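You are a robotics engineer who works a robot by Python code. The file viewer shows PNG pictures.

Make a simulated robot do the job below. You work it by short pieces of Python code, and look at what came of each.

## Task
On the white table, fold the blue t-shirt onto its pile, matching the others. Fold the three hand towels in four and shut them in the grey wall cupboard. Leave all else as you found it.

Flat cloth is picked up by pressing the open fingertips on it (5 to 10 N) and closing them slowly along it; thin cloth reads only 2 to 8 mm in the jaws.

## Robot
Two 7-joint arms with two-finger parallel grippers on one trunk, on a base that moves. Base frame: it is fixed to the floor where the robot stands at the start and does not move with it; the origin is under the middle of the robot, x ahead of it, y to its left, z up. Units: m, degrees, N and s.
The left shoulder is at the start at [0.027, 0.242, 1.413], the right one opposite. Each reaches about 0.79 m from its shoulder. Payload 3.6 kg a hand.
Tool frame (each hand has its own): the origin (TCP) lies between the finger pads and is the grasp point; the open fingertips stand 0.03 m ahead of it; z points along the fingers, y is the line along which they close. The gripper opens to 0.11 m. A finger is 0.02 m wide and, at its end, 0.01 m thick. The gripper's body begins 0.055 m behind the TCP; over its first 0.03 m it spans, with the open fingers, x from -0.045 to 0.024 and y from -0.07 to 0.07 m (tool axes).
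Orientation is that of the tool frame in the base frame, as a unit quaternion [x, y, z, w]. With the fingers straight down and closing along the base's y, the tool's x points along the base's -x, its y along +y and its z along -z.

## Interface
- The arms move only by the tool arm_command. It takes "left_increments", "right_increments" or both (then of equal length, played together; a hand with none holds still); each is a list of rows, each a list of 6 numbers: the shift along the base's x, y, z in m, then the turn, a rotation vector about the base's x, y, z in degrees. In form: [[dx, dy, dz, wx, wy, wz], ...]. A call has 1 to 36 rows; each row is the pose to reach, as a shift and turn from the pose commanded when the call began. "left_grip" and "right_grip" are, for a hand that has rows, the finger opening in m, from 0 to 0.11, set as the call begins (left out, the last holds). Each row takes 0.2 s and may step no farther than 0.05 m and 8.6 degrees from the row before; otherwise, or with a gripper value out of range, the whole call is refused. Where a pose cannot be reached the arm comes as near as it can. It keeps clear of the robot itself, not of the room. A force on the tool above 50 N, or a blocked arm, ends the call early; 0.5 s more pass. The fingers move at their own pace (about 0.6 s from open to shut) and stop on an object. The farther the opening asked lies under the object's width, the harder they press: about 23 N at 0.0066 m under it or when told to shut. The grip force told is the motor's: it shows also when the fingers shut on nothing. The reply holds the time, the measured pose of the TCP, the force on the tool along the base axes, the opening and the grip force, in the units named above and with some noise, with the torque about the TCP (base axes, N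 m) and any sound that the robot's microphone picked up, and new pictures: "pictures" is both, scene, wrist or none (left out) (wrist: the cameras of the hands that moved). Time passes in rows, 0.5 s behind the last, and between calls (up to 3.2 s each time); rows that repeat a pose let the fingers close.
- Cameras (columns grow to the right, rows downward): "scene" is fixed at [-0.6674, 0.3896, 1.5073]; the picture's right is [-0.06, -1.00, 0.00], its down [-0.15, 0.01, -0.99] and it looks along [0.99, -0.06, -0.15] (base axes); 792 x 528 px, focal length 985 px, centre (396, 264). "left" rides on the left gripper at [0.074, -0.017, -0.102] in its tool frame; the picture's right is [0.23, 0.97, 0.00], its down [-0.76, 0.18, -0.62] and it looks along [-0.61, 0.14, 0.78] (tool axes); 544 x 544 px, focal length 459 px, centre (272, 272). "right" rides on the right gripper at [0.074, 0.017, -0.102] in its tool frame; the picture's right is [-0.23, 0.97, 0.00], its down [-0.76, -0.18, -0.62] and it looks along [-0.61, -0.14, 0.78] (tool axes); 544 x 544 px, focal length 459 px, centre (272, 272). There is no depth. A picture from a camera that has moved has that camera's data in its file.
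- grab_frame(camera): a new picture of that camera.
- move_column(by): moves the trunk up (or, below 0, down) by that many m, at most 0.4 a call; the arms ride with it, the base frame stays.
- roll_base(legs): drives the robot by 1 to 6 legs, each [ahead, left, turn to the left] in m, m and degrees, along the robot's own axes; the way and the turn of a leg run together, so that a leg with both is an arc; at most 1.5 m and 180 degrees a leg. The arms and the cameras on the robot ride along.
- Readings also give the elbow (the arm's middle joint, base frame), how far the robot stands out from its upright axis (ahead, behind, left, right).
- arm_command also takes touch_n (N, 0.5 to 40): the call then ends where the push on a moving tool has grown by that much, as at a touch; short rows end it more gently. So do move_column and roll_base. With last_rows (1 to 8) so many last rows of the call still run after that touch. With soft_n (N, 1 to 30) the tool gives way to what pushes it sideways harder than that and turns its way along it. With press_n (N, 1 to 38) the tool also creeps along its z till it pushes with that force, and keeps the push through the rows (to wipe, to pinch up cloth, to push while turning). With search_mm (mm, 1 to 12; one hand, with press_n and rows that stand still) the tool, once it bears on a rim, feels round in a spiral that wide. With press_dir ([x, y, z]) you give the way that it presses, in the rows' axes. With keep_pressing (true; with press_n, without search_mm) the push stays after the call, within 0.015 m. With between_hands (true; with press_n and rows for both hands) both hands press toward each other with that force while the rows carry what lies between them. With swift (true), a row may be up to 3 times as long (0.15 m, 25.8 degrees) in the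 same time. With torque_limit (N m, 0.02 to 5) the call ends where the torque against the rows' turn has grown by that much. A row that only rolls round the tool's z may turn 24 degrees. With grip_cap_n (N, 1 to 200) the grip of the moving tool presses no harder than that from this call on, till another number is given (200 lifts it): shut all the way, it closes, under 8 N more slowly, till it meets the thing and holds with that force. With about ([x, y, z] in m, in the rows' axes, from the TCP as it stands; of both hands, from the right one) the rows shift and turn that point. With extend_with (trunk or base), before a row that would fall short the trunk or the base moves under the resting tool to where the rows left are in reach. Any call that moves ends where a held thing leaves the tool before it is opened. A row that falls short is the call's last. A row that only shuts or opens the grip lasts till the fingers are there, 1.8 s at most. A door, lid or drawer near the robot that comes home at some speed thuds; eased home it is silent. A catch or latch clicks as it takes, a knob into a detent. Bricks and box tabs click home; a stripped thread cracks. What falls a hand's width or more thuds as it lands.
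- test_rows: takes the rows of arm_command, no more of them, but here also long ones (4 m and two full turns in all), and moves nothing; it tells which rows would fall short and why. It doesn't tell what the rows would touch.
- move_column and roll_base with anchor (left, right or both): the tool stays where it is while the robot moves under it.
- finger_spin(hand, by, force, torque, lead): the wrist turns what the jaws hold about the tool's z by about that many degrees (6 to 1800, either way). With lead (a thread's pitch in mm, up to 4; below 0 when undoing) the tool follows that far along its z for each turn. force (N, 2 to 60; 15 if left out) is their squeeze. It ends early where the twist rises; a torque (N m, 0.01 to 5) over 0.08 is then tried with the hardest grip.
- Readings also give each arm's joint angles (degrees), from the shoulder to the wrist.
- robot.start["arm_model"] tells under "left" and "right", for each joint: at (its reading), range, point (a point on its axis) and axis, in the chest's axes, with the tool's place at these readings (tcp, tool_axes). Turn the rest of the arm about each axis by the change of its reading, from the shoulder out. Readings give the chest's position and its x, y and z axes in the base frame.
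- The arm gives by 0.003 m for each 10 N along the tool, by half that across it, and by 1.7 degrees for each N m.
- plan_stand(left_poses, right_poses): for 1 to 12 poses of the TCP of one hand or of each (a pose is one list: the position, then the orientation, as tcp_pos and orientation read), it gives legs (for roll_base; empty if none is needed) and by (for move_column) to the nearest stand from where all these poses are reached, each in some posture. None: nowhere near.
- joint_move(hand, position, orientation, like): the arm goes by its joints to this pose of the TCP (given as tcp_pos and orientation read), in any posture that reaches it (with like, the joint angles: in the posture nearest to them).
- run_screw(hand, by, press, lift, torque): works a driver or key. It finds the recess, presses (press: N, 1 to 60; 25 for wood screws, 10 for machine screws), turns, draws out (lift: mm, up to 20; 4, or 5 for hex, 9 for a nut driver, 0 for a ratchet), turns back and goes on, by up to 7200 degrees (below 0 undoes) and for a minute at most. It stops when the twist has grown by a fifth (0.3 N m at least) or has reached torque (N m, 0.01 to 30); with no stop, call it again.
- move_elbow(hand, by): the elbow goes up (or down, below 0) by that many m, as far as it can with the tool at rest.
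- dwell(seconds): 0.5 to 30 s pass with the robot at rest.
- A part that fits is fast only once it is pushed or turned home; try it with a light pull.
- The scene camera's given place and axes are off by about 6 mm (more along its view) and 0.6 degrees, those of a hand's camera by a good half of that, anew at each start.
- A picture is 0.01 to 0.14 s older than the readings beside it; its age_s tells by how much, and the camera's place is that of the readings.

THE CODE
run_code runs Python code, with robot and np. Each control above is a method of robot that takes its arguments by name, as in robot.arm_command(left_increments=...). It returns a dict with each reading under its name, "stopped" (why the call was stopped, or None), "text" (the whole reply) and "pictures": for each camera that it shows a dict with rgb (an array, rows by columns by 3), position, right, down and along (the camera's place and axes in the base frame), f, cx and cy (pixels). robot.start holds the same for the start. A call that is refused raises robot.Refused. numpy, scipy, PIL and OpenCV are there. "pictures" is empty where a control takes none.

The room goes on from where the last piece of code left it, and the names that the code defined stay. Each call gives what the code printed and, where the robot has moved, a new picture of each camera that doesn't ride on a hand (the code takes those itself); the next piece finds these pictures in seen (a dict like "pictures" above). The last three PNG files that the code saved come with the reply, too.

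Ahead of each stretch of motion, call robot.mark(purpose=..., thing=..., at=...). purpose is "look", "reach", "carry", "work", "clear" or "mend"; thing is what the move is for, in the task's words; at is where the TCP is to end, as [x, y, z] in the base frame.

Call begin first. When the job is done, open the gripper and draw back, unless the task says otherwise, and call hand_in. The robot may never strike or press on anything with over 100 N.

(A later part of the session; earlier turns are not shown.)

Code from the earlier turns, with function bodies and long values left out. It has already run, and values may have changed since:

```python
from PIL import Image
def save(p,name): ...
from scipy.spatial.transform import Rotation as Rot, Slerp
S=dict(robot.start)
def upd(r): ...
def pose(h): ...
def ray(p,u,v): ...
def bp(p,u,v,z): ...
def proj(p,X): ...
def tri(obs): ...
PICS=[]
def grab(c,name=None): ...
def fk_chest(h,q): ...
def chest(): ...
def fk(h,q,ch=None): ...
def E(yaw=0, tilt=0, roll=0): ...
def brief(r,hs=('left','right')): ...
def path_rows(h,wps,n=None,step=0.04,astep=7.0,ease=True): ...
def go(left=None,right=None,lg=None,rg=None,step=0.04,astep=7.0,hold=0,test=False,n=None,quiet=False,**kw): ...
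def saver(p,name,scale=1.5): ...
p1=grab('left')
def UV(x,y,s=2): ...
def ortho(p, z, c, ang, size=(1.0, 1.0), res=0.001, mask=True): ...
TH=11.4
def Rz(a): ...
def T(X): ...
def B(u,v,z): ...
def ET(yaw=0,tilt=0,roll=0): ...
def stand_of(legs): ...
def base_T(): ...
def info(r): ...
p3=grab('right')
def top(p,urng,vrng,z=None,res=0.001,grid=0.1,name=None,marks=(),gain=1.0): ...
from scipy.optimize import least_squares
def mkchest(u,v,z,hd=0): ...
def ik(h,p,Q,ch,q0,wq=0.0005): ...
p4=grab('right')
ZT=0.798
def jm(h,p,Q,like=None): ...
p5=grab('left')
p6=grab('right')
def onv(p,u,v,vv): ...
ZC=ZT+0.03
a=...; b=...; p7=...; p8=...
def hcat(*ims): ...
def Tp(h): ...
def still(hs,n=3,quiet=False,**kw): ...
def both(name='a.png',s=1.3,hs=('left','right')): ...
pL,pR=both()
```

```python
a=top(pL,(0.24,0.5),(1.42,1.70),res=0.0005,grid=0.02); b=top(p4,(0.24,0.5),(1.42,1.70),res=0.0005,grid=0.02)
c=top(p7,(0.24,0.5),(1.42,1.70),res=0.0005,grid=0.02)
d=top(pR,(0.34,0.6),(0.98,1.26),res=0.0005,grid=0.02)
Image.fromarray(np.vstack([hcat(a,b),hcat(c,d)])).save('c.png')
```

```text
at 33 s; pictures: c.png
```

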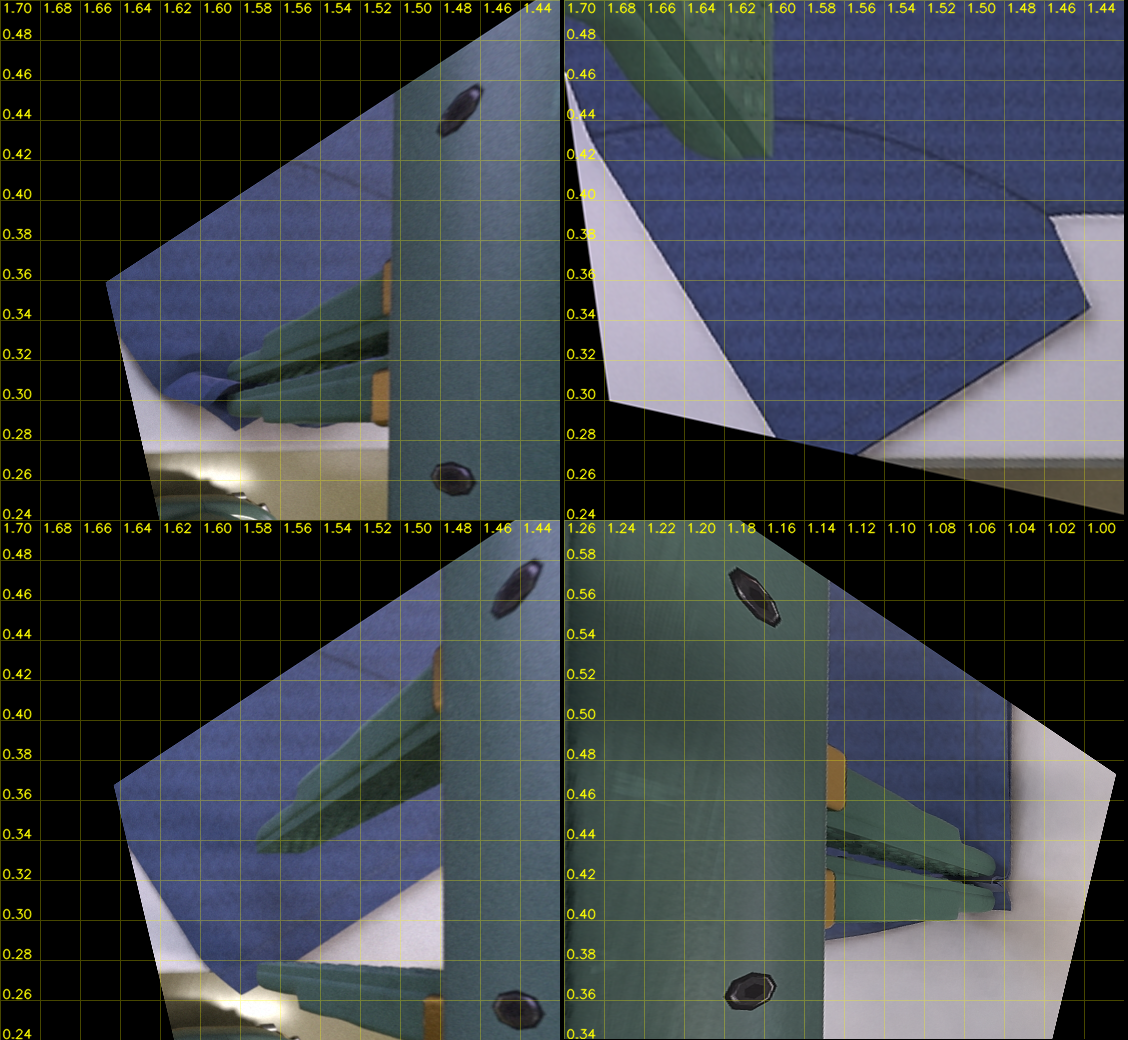

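```python
ZC=0.830
L=[(B(0.285,1.577,ZC+0.015),ET(-90)),(B(0.114,1.578,ZC+0.02),ET(-90))]
Rr=[(B(0.40,1.055,ZC+0.015),ET(90)),(B(0.230,1.054,ZC+0.02),ET(90))]
t=go(left=L,right=Rr,test=True,step=0.018)
if 'every row' in t:
    robot.mark(purpose='work',thing='blue t-shirt',at=L[-1][0].tolist())
    go(left=L,right=Rr,step=0.018,grip_cap_n=200)
    pL,pR=both()
```

```text
12 left hand would fall short: row 12 (row 12: joint 4 at its end (1 is at the shoulder); short by 0.006 m and 0.0 degrees; the last pose is in reach with the trunk moved by 0.05 m; with extend_with the robot looks for a place from which the rows are in reach)
at 33 s; pictures: scene
```

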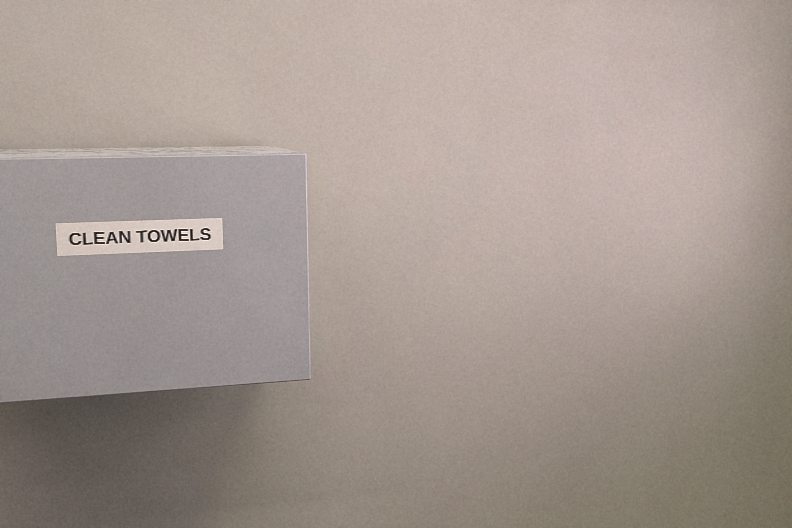

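```python
VAX=B(0,1,0); UAX=B(1,0,0)
def LeanU(a): return Rot.from_rotvec(-VAX*a,degrees=True)   # fingers toward +u for a>0
def LeanV(a): return Rot.from_rotvec(UAX*a,degrees=True)    # fingers toward +v for a>0
def tipw(u,v,z,Q): return (B(u,v,z)-0.03*Q.apply([0,0,1]),Q)
def tip(h):
    p,Q=pose(h); return T(p+0.03*Q.apply([0,0,1]))
def rows_of(h,poses):
    p0,Q0=pose(h)
    return [[round(float(x),5) for x in [*(p-p0),*(Q*Q0.inv()).as_rotvec(degrees=True)]] for p,Q in poses]
def traj(left=None,right=None,lg=None,rg=None,test=False,quiet=False,**kw):
    a={h+'_increments':rows_of(h,w) for h,w in(('left',left),('right',right)) if w is not None}
    if test:
        t=robot.test_rows(**a)['text']; print(len(list(a.values())[0]),t); return 'every row' in t
    if lg is not None: a['left_grip']=lg
    if rg is not None: a['right_grip']=rg
    r=upd(robot.arm_command(**a,**kw))
    if not quiet: brief(r,[k[:-11] for k in a if k.endswith('increments')])
    return r
def ease(n):
    w=np.ones(n); 
    if n>=3: w[0]=0.5; w[-1]=0.5
    return np.cumsum(w)/w.sum()
def foldpath(d,s):
    # s 0..1 -> (offset from the fold line, height); first half an arc, second half nearly straight
    if s<=0.5:
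        a=s*np.pi; r=d*(1-0.06*np.sin(a)); return -r*np.cos(a), r*np.sin(a)
    k=(s-0.5)*2; h=0.94*d*(1-k); return d*k, h+0.10*d*np.sin(np.pi*k)
Z0=0.80
uf=0.30; dL=0.186; dR=0.070
Ld=[];Rd=[]
for s in ease(12):
    z=Z0+0.018*min(1,s*6)
    Ld.append(tipw(0.3035+(uf-dL-0.3035)*s,1.577,z,LeanU(-15*s)*ET(-90)))
    Rd.append(tipw(0.419+(uf-dR-0.419)*s,1.055,z,ET(90)))
Lf=[];Rf=[]
for s in ease(20):
    x,h=foldpath(dL,s); Lf.append(tipw(uf+x-0.004*s,1.577,Z0+max(h,0.018 if s<0.5 else 0.012),LeanU(np.interp(s,[0,0.25,0.6,1],[-15,-22,-15,-3]))*ET(-90)))
    x,h=foldpath(dR,s); Rf.append(tipw(uf+x-0.004*s,1.055,Z0+max(h,0.018 if s<0.5 else 0.012),LeanU(-25*s)*ET(90)))
traj(Ld+Lf,Rd+Rf,test=True)
```

```text
32 every row is in reach
at 33 s; pictures: scene
```

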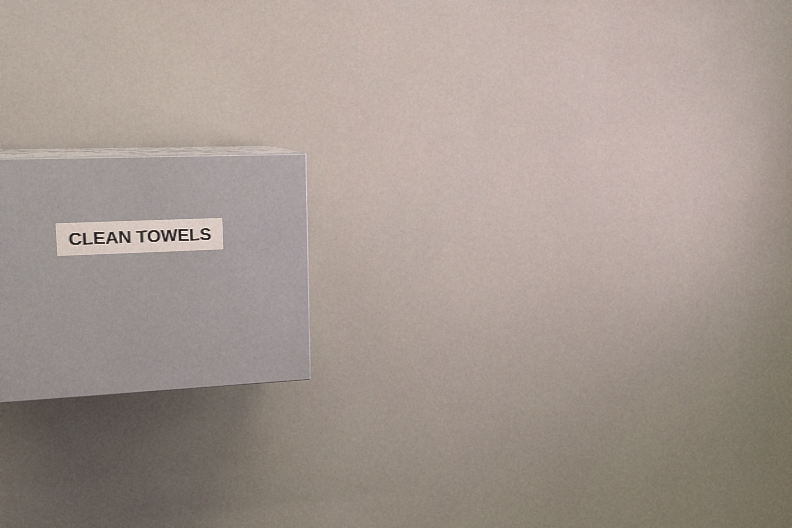

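```python
robot.mark(purpose='work',thing='blue t-shirt',at=Ld[-1][0].tolist())
traj(Ld,Rd,grip_cap_n=200)
pL,pR=both()
a=top(pL,(0.05,0.45),(1.35,1.75),z=0.808,res=0.0007,grid=0.05); d=top(pR,(0.1,0.5),(0.9,1.3),z=0.805,res=0.0007,grid=0.05)
Image.fromarray(hcat(a,d)).save('c.png')
```

```text
t 35.9 stopped: None
  left [-0.1923, 1.5701, 0.8438] [0.627, 0.768, -0.103, -0.086] F [0.4, -0.5, 0.0] w 0.0038 23.0 q [48.7, 56.7, -80.8, 134.7, 99.1, -108.8, 21.2] el [-0.2821, 1.83, 1.068]
  right [0.0167, 1.0786, 0.8449] [0.774, -0.633, -0.003, -0.002] F [-0.1, 0.6, 0.0] w 0.0043 22.7 q [44.2, 70.0, -67.3, 125.3, 87.7, -92.2, -6.8] el [-0.114, 0.8308, 1.1119]
  ! left joints allow a turn about the tool's z of: [190.0, -150.0]
  ! right joints allow a turn about the tool's z of: [170.0, -160.0]
at 36 s; pictures: scene, a.png, c.png
```

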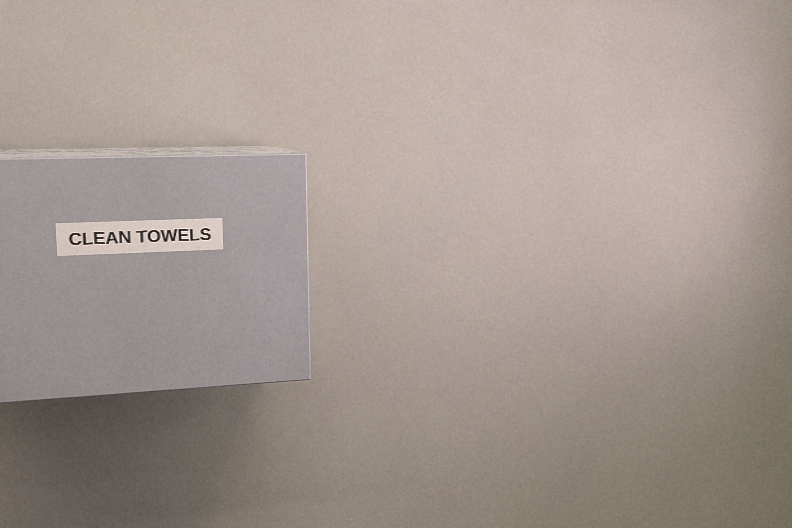

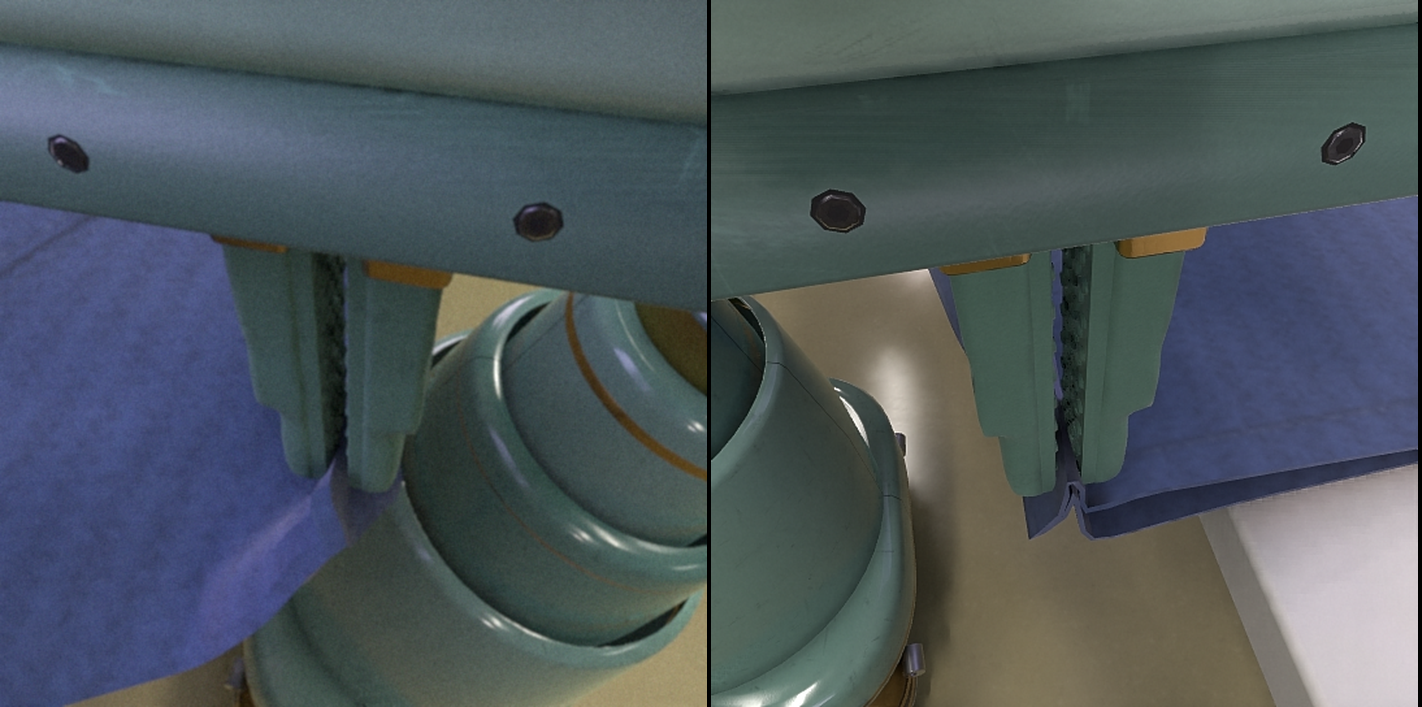

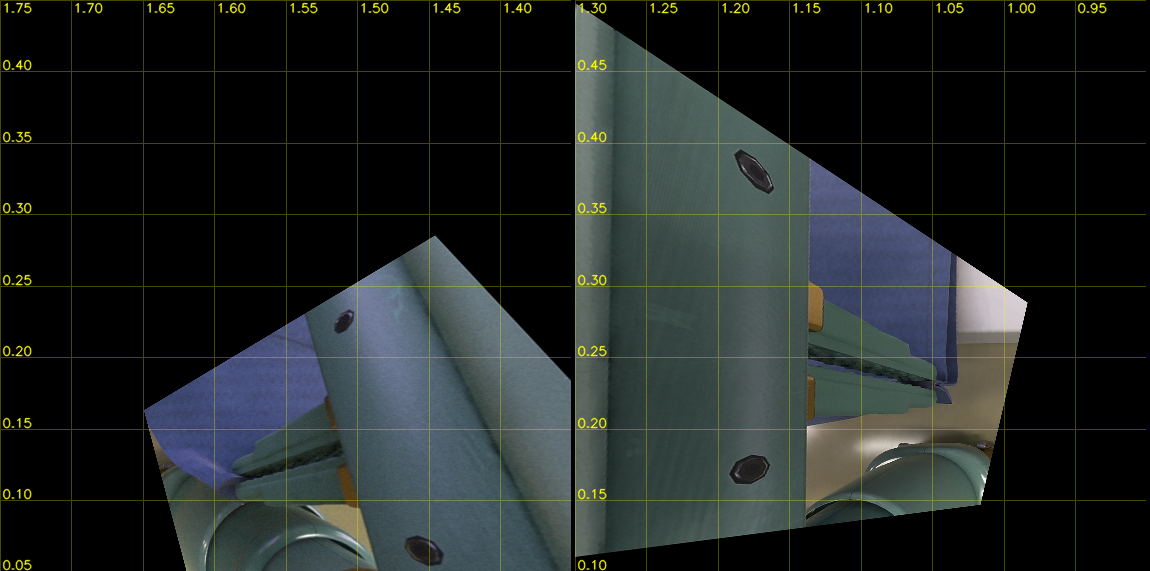

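```python
robot.mark(purpose='work',thing='blue t-shirt',at=Lf[-1][0].tolist())
traj(Lf,Rf)
print(tip('left'),tip('right'))
pL,pR=both()
a=top(pL,(0.25,0.65),(1.35,1.75),z=0.805,res=0.0007,grid=0.05); d=top(pR,(0.2,0.6),(0.9,1.3),z=0.803,res=0.0007,grid=0.05)
Image.fromarray(hcat(a,d)).save('c.png')
```

```text
t 41.3 stopped: None
  left [0.1619, 1.6421, 0.8422] [0.632, 0.775, -0.022, -0.016] F [-0.6, -0.4, 0.4] w 0.0038 23.3 q [67.4, 18.2, -61.3, 50.4, 92.4, -106.5, -30.5] el [-0.1119, 1.6909, 1.072]
  right [0.1631, 1.1094, 0.8388] [0.755, -0.617, -0.138, 0.17] F [-0.3, 0.6, -0.1] w 0.0043 23.0 q [66.0, 36.5, -71.5, 63.3, 123.5, -126.2, -19.9] el [0.002, 0.979, 1.0811]
  ! left joints allow a turn about the tool's z of: [140.0, -200.0]
  ! right joints allow a turn about the tool's z of: [220.0, -170.0]
[0.482 1.578 0.812] [0.366 1.055 0.812]
at 41 s; pictures: scene, a.png, c.png
```

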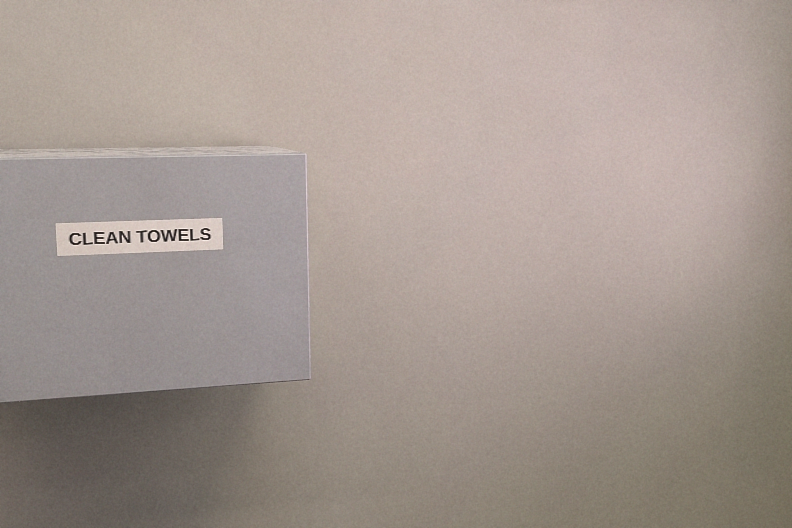

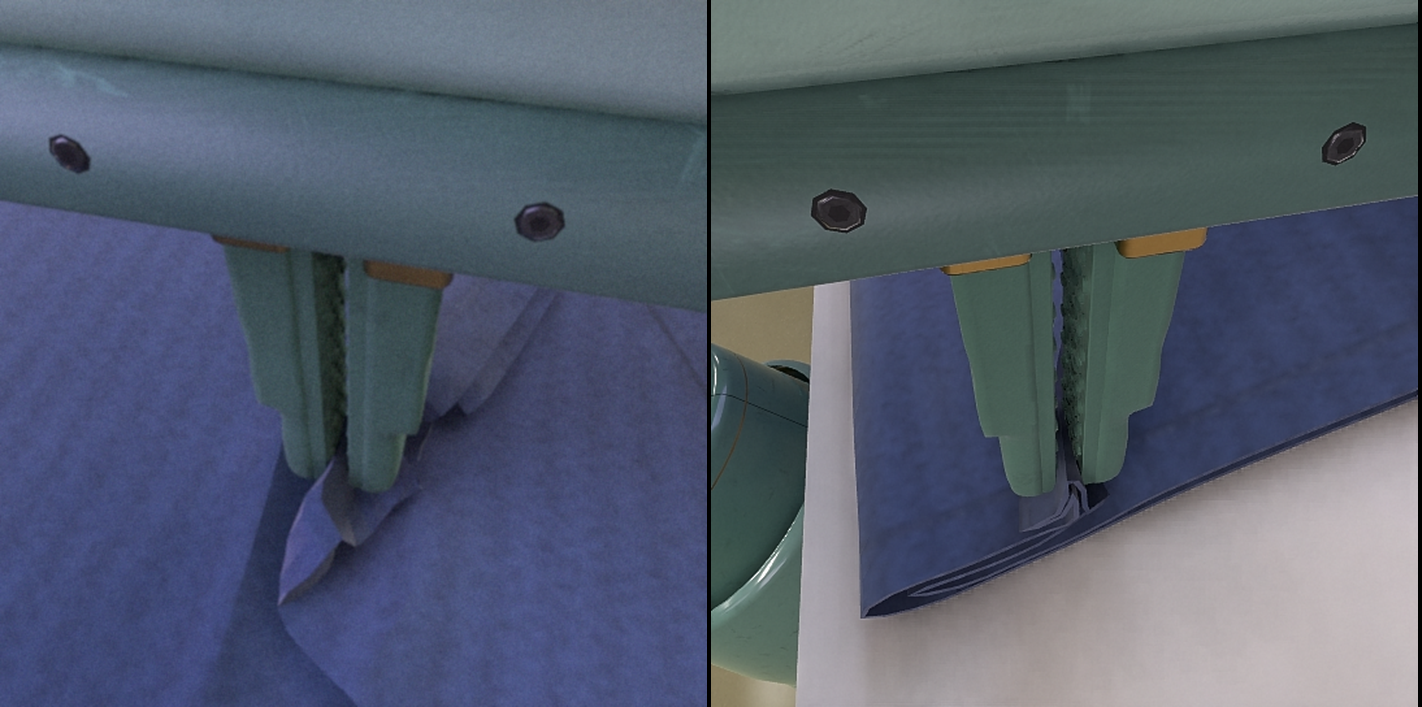

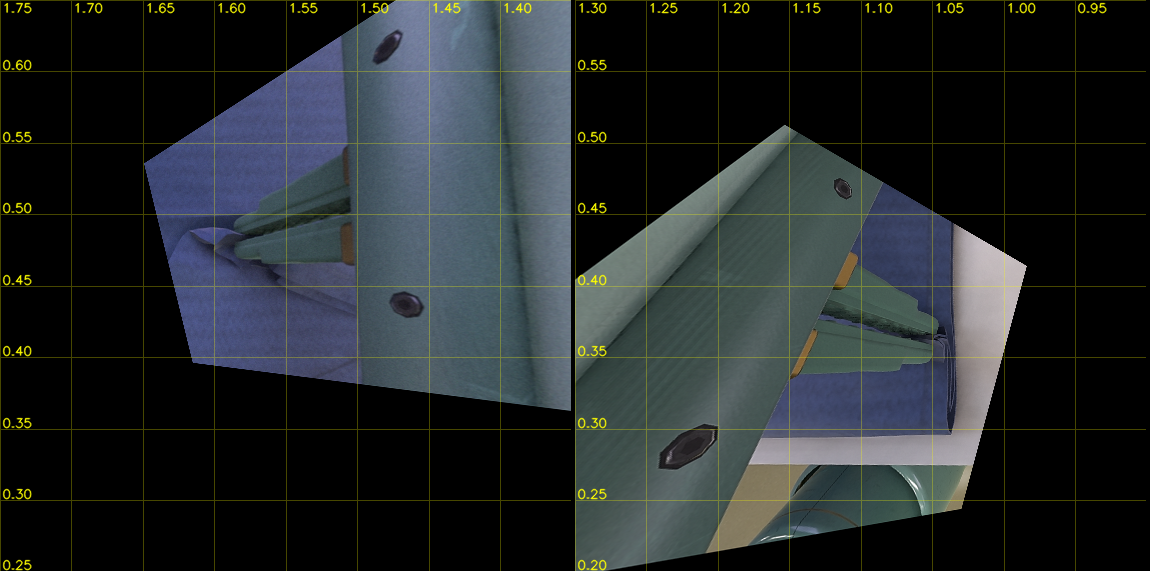

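```python
Ls=[tipw(0.482,1.577,0.811,LeanU(-3)*ET(-90))]; Rs=[tipw(0.366,1.055,0.811,LeanU(-22)*ET(90))]
for s in np.linspace(0,1,7)[1:]:
    Ls.append(tipw(0.482+0.075*s,1.575,0.811-0.003*min(1,3*s),LeanU(-3+20*s)*ET(-90)))
    Rs.append(tipw(0.366+0.07*s,1.055,0.811-0.003*min(1,3*s),LeanU(-22+22*s)*ET(90)))
Ls.append(tipw(0.562,1.575,0.83,LeanU(20)*ET(-88))); Rs.append(tipw(0.44,1.055,0.83,ET(88)))
for s in ease(10):
    Ls.append(tipw(0.562-0.27*s,1.575+0.02*s,0.83+0.30*s,LeanU(20*(1-s))*ET(-88+58*s)))
    Rs.append(tipw(0.44-0.15*s,1.055+0.08*s,0.83+0.30*s,ET(88-58*s)))
if traj(Ls,Rs,test=True):
    robot.mark(purpose='clear',thing='blue t-shirt',at=Ls[-1][0].tolist())
    traj(Ls[:8],Rs[:8],lg=0.02,rg=0.02,quiet=True)
    traj(Ls[8:],Rs[8:],lg=0.11,rg=0.11)
    pL,pR=both()
    a=top(pL,(0.22,0.9),(1.0,1.8),z=0.802,res=0.0012,grid=0.1); d=top(pR,(0.22,0.9),(0.95,1.75),z=0.802,res=0.0012,grid=0.1)
    Image.fromarray(hcat(a,d)).save('c.png')
```

```text
18 every row is in reach
t 46.7 stopped: None
  left [-0.0286, 1.6216, 1.1601] [0.164, 0.986, -0.002, -0.002] F [0.0, 0.2, -0.2] w 0.1099 0.2 q [112.3, 52.9, -81.1, 116.5, 156.3, -131.5, 83.7] el [-0.2121, 1.831, 1.2709]
  right [0.0596, 1.1701, 1.1609] [-0.354, 0.935, -0.001, -0.002] F [0.1, 0.1, 0.1] w 0.1099 0.2 q [116.1, 53.9, -85.0, 118.4, 155.7, -128.2, 83.6] el [-0.02, 0.9011, 1.2811]
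  ! left joints allow a turn about the tool's z of: [270.0, -130.0]
  ! right joints allow a turn about the tool's z of: [130.0, -270.0]
at 47 s; pictures: scene, a.png, c.png
```

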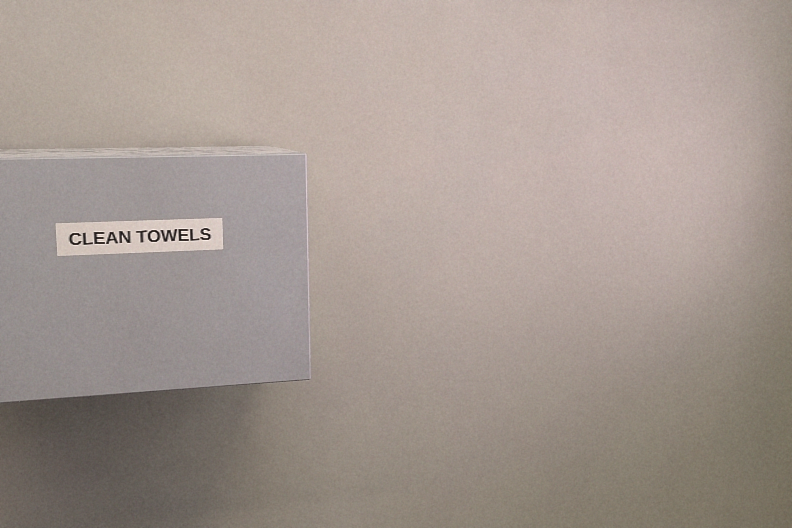

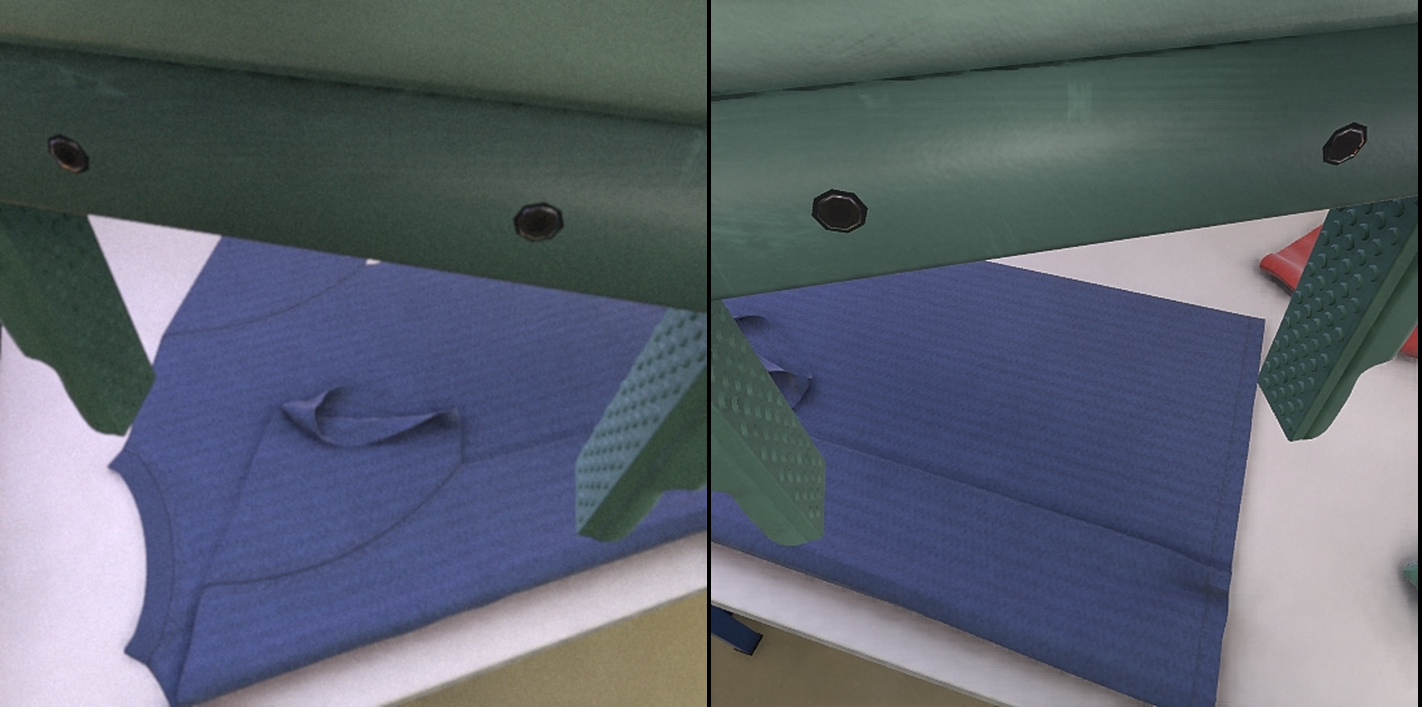

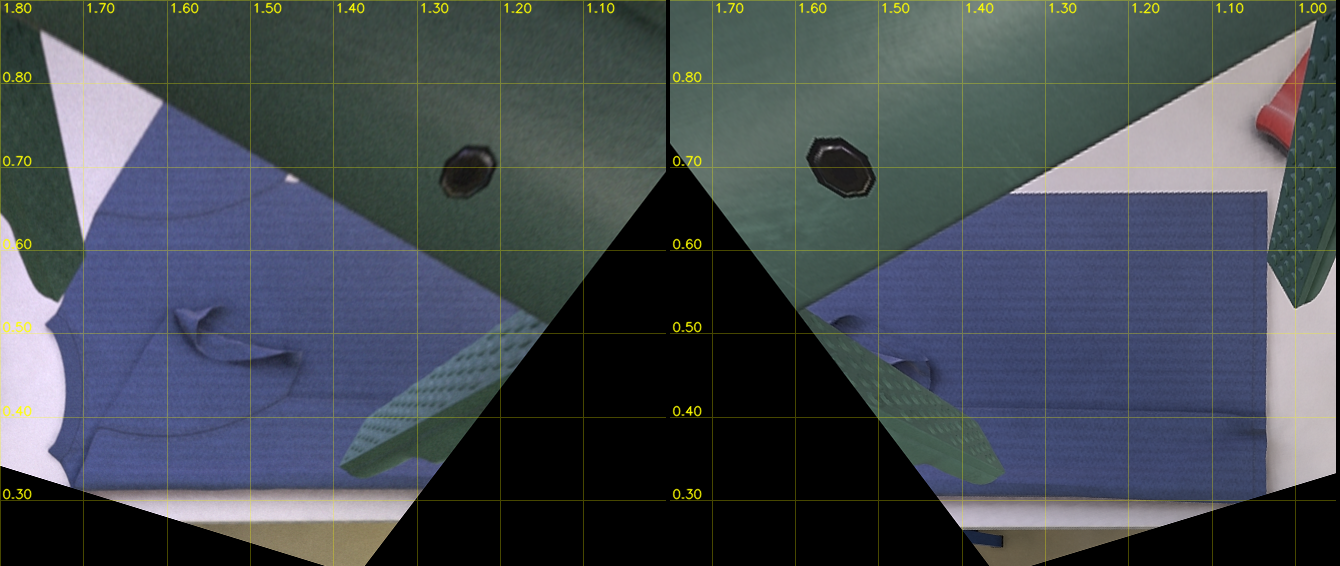

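```python
def chest_model(u,v,hd,z=1.213):
    pitch=np.interp(z,[0.886,1.114,1.213,1.413,1.65],[17,10.2,7.15,1.2,0]); ah=np.interp(z,[0.886,1.114,1.213,1.413,1.65],[0.10,0.062,0.045,0.0115,0.005])
    R=(Rz(TH+hd)*Rot.from_euler('y',pitch,degrees=True)).as_matrix()
    return B(u,v,z)+Rz(TH+hd).apply([ah,0,0]),R
def wdist(h,P,ch):
    p,Q=P; c,C=ch; sh=c+C@np.array([0.0195,0.2415 if h=='left' else -0.2415,0])
    return np.linalg.norm(p-0.19*Q.apply([0,0,1])-sh)
def sim(h,poses,ch,q0=None,show=True):
    q=np.array(S[h+'_joint angles'] if q0 is None else q0,float); out=[]
    for P_ in poses:
        q,e,ea=ik(h,P_[0],P_[1],ch,q); el=T(fk(h,q,ch)[2][3]); out.append((q.copy(),e,ea,el))
        if show: print(h,T(P_[0]),q.round(0),round(e,3),round(ea,1),el)
    return out
uL,vL,uR,vR=0.782,1.556,0.652,1.05
def far_fold(uL,vL,uR,vR,fL,fR,n=20):
    Lf=[];Rf=[]
    for s in ease(n):
        x,h=foldpath(uL-fL,s); Lf.append(tipw(fL-x+0.004*s,vL,Z0+max(h,0.014),LeanU(0)*ET(-121+62*s)))
        x,h=foldpath(uR-fR,s); Rf.append(tipw(fR-x+0.004*s,vR,Z0+max(h,0.014),LeanU(15*s)*ET(90)))
    return Lf,Rf
Lf,Rf=far_fold(uL,vL,uR,vR,0.59,0.582)
for u,v,hd in ((0.13,1.36,-8),(0.13,1.36,-12),(0.13,1.40,-12),(0.13,1.42,-15),(0.12,1.40,-15),(0.13,1.25,-12)):
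    ch=chest_model(u,v,hd)
    dl=[wdist('left',x,ch) for x in Lf]; dr=[wdist('right',x,ch) for x in Rf]
    print(u,v,hd,np.round([min(dl),max(dl),min(dr),max(dr)],3))
for qq in (144,140,10,20,30): 
    pts=fk_chest('left',[0,0,0,qq,0,0,0])[2]; print(qq,np.linalg.norm(pts[5]-pts[1]))
```

```text
0.13 1.36 -8 [0.251 0.581 0.356 0.524]
0.13 1.36 -12 [0.239 0.566 0.371 0.541]
0.13 1.4 -12 [0.247 0.569 0.38  0.546]
0.13 1.42 -15 [0.244 0.56  0.396 0.562]
0.12 1.4 -15 [0.244 0.567 0.399 0.568]
0.13 1.25 -12 [0.252 0.571 0.369 0.539]
144 0.2418547518289012
140 0.2608934065742018
10 0.6028383676220944
20 0.6010498159279876
30 0.5946942348498379
at 47 s; pictures: none, as the robot has not moved
```

```python
def leg_to(u,v,hd,frm=None):
    (u0,v0),h0=frm or base_T(); t=hd-h0; a=np.radians(h0+t/2)
    k=1 if abs(t)<1e-3 else np.radians(t/2)/np.sin(np.radians(t/2))
    du,dv=u-u0,v-v0
    return [float(k*(du*np.cos(a)+dv*np.sin(a))),float(k*(-du*np.sin(a)+dv*np.cos(a))),float(t)]
def drive(*targets,**kw):
    legs=[];frm=base_T()
    for u,v,hd in targets:
        legs.append(leg_to(u,v,hd,frm)); frm=((u,v),hd)
    r=upd(robot.roll_base(legs=legs,**kw)); brief(r); print('base',base_T(),'stands out',S['stands out']); return r
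robot.mark(purpose='reach',thing='blue t-shirt',at=B(0.782,1.556,ZC).tolist())
drive((0.128,1.36,-8))
pL,pR=both()
a=top(pL,(0.4,0.9),(1.2,1.8),z=0.802,res=0.001,grid=0.05); d=top(pR,(0.4,0.9),(0.85,1.45),z=0.802,res=0.001,grid=0.05)
Image.fromarray(hcat(a,d)).save('c.png')
```

```text
t 50.3 stopped: None
  left [0.2492, 1.6113, 1.1604] [0.239, 0.971, -0.001, -0.002] F [0.0, -0.2, -0.2] w 0.1099 0.1 q [112.3, 52.9, -81.1, 116.5, 156.3, -131.5, 83.7] el [0.0999, 1.847, 1.271]
  right [0.268, 1.1515, 1.1608] [-0.282, 0.959, 0.0, -0.002] F [0.1, -0.1, 0.0] w 0.1099 0.1 q [116.1, 53.9, -85.0, 118.4, 155.7, -128.2, 83.6] el [0.1489, 0.898, 1.281]
base (array([0.131, 1.358]), -7.9) stands out [0.46, 0.29, 0.54, 0.54]
at 50 s; pictures: scene, a.png, c.png
```

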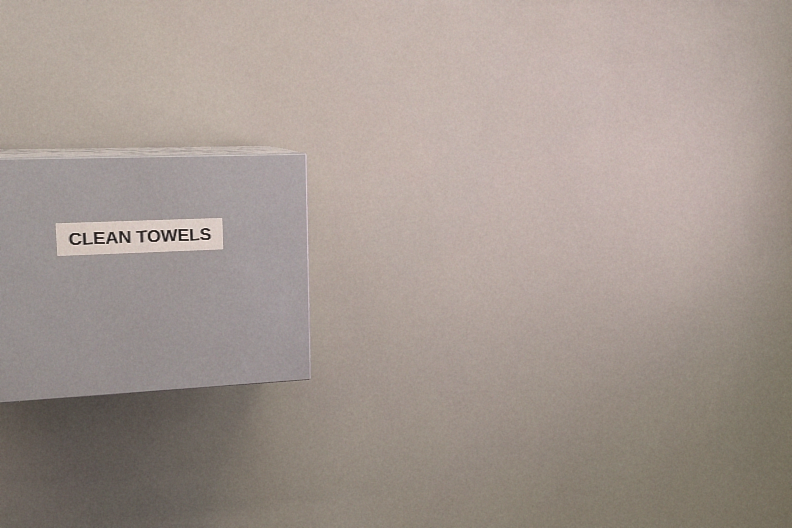

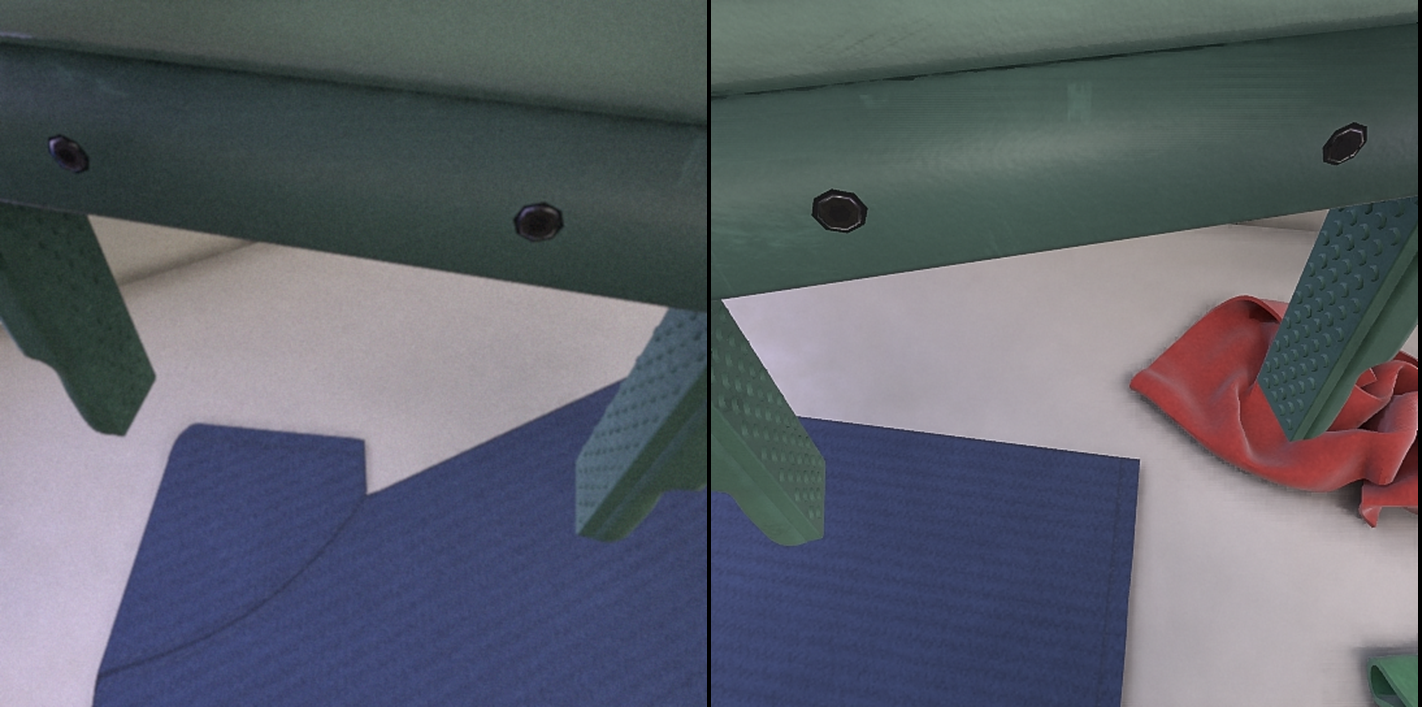

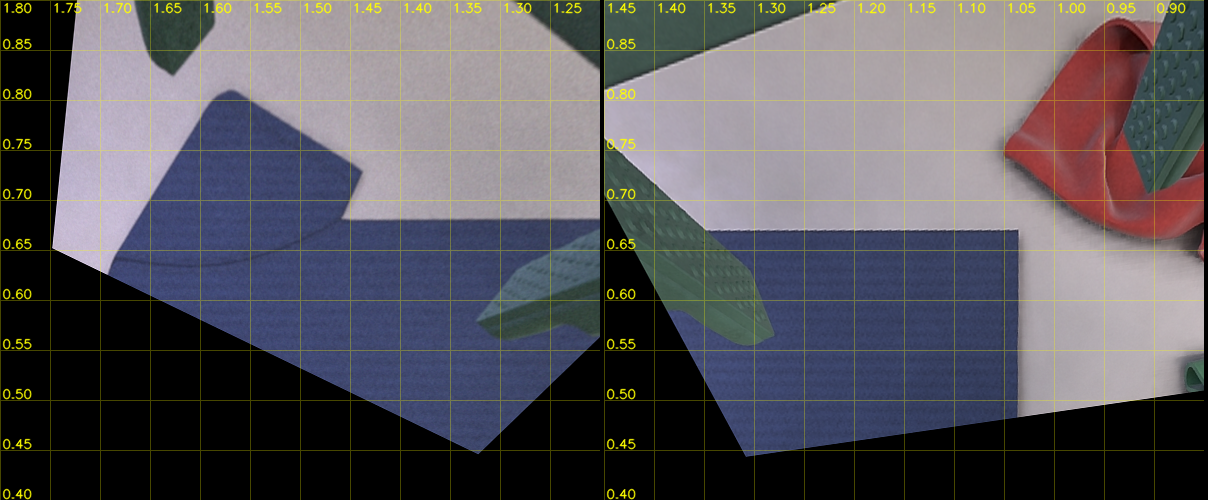

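```python
NOM={'left':dict(p=np.array([0.074,-0.017,-0.102]),R=np.array([[0.23,0.97,0],[-0.76,0.18,-0.62],[-0.61,0.14,0.78]])),
     'right':dict(p=np.array([0.074,0.017,-0.102]),R=np.array([[-0.23,0.97,0],[-0.76,-0.18,-0.62],[-0.61,-0.14,0.78]]))}
for h,pp in (('left',pL),('right',pR)):
    p_,Q_=pose(h); NOM[h]['p']=Q_.inv().apply(pp['position']-p_); NOM[h]['R']=Q_.inv().apply(np.array([pp['right'],pp['down'],pp['along']])); print(NOM[h])
def corr(p,c):
    M=np.array([p['right'],p['down'],p['along']]); M2=Rot.from_rotvec(c[:3],degrees=True).as_matrix()@M
    q=dict(p); q['right'],q['down'],q['along']=M2; q['position']=np.array(p['position'])+M.T@c[3:6]; return q
def U2(x,y): return (544-(x+0.5)/2-0.25,544-(y+0.5)/2-0.25)
def U13(x,y,off=0): return (543.5-((x-off)+0.5)/1.3+0.25,543.5-(y+0.5)/1.3+0.25)
pts={'hem':[('right',p3,U2(931,811)),('right',p4,U2(1029,692)),('right',p8,U2(405,898)),('left',p1,U2(388,535))],
 'pit':[('right',p3,U2(438,924)),('right',p4,U2(407,826)),('right',p6,U2(910,364)),('left',p1,U2(357,370))],
 'slv':[('right',p3,U2(472,981)),('right',p4,U2(451,894)),('right',p6,U2(828,366)),('left',p1,U2(322,377))],
 'sh':[('right',p3,U2(134,938)),('right',p4,U2(18,845)),('left',p5,U2(463,695))],
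 'tip':[('left',p5,U2(835,569)),('left',p7,U2(748,835))],
 'hemF':[('right',p3,U2(731,409)),('left',p1,U2(790,497))]}
edge=[('left',p1,U2(290,1080)),('left',p1,U2(270,355)),('right',p3,U2(560,1080)),('right',p3,U2(1085,942)),('left',p5,U2(794,1000)),('left',p5,U2(818,445)),
 ('right',p6,U2(530,1080)),('right',p6,U2(701,362)),('left',p7,U2(668,950)),('right',p4,U2(300,1075)),('right',p4,U2(1085,886))]
side=[('left',pL,U13(368,494)),('left',pL,U13(620,380)),('right',pR,U13(800,417,711)),('right',pR,U13(1139,460,711))]
fing={'left':[((-0.01,0.055),(241,580)),((0.01,0.055),(191,670)),((-0.01,-0.055),(889,708)),((0.01,-0.055),(890,822)),((-0.01,0.0224),(416,615)),((0.01,0.0224),(378,710))],
      'right':[((-0.01,0.055),(176,712)),((0.01,0.055),(172,828)),((-0.01,-0.055),(841,584)),((0.01,-0.055),(892,678)),((-0.01,-0.0226),(662,620)),((0.01,-0.0226),(700,718))]}
def res(x):
    C={'left':x[:6],'right':x[6:12]}; r=[]
    for h in C: r+=list(C[h][:3]/0.4)+list(C[h][3:]/0.004)
    for k,o in pts.items():
        Xs=np.array([T(bp(corr(p,C[h]),*uv,0.801))[:2] for h,p,uv in o]); r+=list((Xs-Xs.mean(0)).ravel()/0.003)
    for h,p,uv in edge:
        X=T(bp(corr(p,C[h]),*uv,0.798)); r.append((X[0]-x[12]-x[13]*(X[1]-1.3))/0.003)
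    for h,p,uv in side:
        X=T(bp(corr(p,C[h]),*uv,0.801)); r.append((X[0]-x[14]-x[15]*(X[1]-1.3))/0.002)
    for h in fing:
        cam=corr(dict(position=NOM[h]['p'],right=NOM[h]['R'][0],down=NOM[h]['R'][1],along=NOM[h]['R'][2],f=459,cx=272,cy=272),C[h])
        for (a,b),xy in fing[h]: r+=list((proj(cam,[a,b,0.03])[0]-U2(*xy))/3.0)
    return np.array(r)
x0=np.zeros(16);x0[12]=0.27;x0[14]=0.675
s=least_squares(res,x0,x_scale=[0.3]*3+[0.003]*3+[0.3]*3+[0.003]*3+[0.003]*4); print(s.x.round(4),np.sum(res(x0)**2),np.sum(s.fun**2)); print(s.fun.round(1))
```

```text
{'p': array([ 0.074, -0.017, -0.102]), 'R': array([[ 0.229,  0.973,  0.   ],
       [-0.761,  0.179, -0.623],
       [-0.607,  0.142,  0.782]])}
{'p': array([ 0.073,  0.018, -0.102]), 'R': array([[-0.227,  0.974,  0.   ],
       [-0.761, -0.177, -0.624],
       [-0.608, -0.142,  0.781]])}
[-0.281 -0.292 -0.358 -0.003  0.002  0.003  0.177  0.183  0.038 -0.001  0.001  0.005  0.275 -0.006  0.678  0.012] 246.1029064360569 77.54035277192519
[-0.7 -0.7 -0.9 -0.7  0.4  0.8  0.4  0.5  0.1 -0.2  0.1  1.2  0.1 -0.7 -0.1 -0.  -0.9 -0.3  0.9  1.   0.4  1.  -0.1  1.6 -1.1 -2.   0.8 -0.5  0.7  0.4  0.4
  0.7 -0.7 -1.1 -0.3  0.   1.2 -1.9  0.2 -1.9 -1.4  3.9 -0.2  0.8  0.2 -0.8  1.3 -0.7 -1.3  0.7  0.3  0.7 -0.1  0.  -0.9 -0.1 -0.7  0.1  0.1  1.  -0.3  1.1
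  1.9 -2.5 -0.5 -0.3  0.4  0.  -0.8  0.4  1.   0.6 -0.  -0.6  0.5 -0.5 -0.8 -0.8  0.1 -1.2 -0.9  1.   0.2  0.7 -0.5  1.   0.4  0.7 -0.7]
at 50 s; pictures: none, as the robot has not moved
```

```python
CAL={'left':s.x[:6].copy(),'right':s.x[6:12].copy()}
def grab(c,name=None):
    p=robot.grab_frame(camera=c)['pictures'][c]
    if c in CAL: p=corr(p,CAL[c])
    p['cam']=c; PICS.append(p); p['id']=len(PICS)-1
    if name: save(p,name)
    return p
def U13(x,y,off=0): return (543.75-((x-off)+0.5)/1.3,543.75-(y+0.5)/1.3)
def UV(x,y,s=2): return (543.75-(x+0.5)/s,543.75-(y+0.5)/s)
cL=corr(pL,CAL['left']);cR=corr(pR,CAL['right'])
for xy in [(200,424),(364,440),(368,494),(178,440),(100,675)]: print(T(bp(cL,*U13(*xy),0.801)))
print(T(bp(cR,*U13(1139,460,711),0.801)))
def lerp_poses(h,wps,ns):
    # wps: list of (pos,Q); ns rows per leg
    p0,Q0=pose(h); out=[]
    for (p,Q),n in zip(wps,ns):
        sl=Slerp([0,1],Rot.concatenate([Q0,Q]))
        for s_ in (ease(n) if n>0 else np.linspace(0,1,-n+1)[1:]): out.append((p0+(p-p0)*s_,sl(min(s_,1))))
        p0,Q0=p,Q
    return out
Ls=lerp_poses('left',[tipw(0.435,1.568,0.825,ET(-31)),tipw(0.445,1.562,0.8068,ET(-31)),tipw(0.555,1.50,0.8062,ET(-31)),tipw(0.575,1.495,0.83,ET(-38)),tipw(0.778,1.555,0.825,ET(-121))],[10,-2,-7,-1,13])
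Rs=lerp_poses('right',[tipw(0.654,1.054,0.825,ET(90))],[len(Ls)])
if traj(Ls,Rs,test=True):
    robot.mark(purpose='work',thing='blue t-shirt',at=Ls[18][0].tolist())
    traj(Ls[:20],Rs[:20],lg=0.04,rg=0.04,quiet=True)
    q1=grab('left')
    robot.mark(purpose='reach',thing='blue t-shirt',at=Ls[-1][0].tolist())
    traj(Ls[20:],Rs[20:])
    pL,pR=both()
    a=top(pL,(0.68,0.88),(1.43,1.65),z=0.801,res=0.0004,grid=0.02,marks=[tip('left')]); d=top(pR,(0.55,0.75),(0.98,1.2),z=0.801,res=0.0004,grid=0.02,marks=[tip('right')])
    Image.fromarray(hcat(a,d)).save('c.png'); saver(q1,'b.png',1.3)
```

```text
[0.809 1.563 0.801]
[0.729 1.439 0.801]
[0.682 1.458 0.801]
[0.801 1.585 0.801]
[0.644 1.685 0.801]
[0.674 1.035 0.801]
33 every row is in reach
t 58.5 stopped: None
  left [0.4555, 1.6775, 0.8553] [0.817, 0.577, 0.0, 0.002] F [-0.1, 0.0, 0.1] w 0.0403 0.1 q [73.2, 26.0, -71.4, 47.6, 98.7, -96.9, -63.7] el [0.175, 1.732, 1.1009]
  right [0.433, 1.1624, 0.8555] [0.774, -0.633, 0.0, 0.001] F [0.2, 0.0, 0.1] w 0.0397 0.1 q [64.7, 30.2, -64.5, 71.5, 95.4, -107.0, -28.5] el [0.193, 1.0021, 1.0699]
  ! left joints allow a turn about the tool's z of: [100.0, -240.0]
  ! right joints allow a turn about the tool's z of: [200.0, -140.0]
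at 59 s; pictures: scene, a.png, c.png, b.png
```

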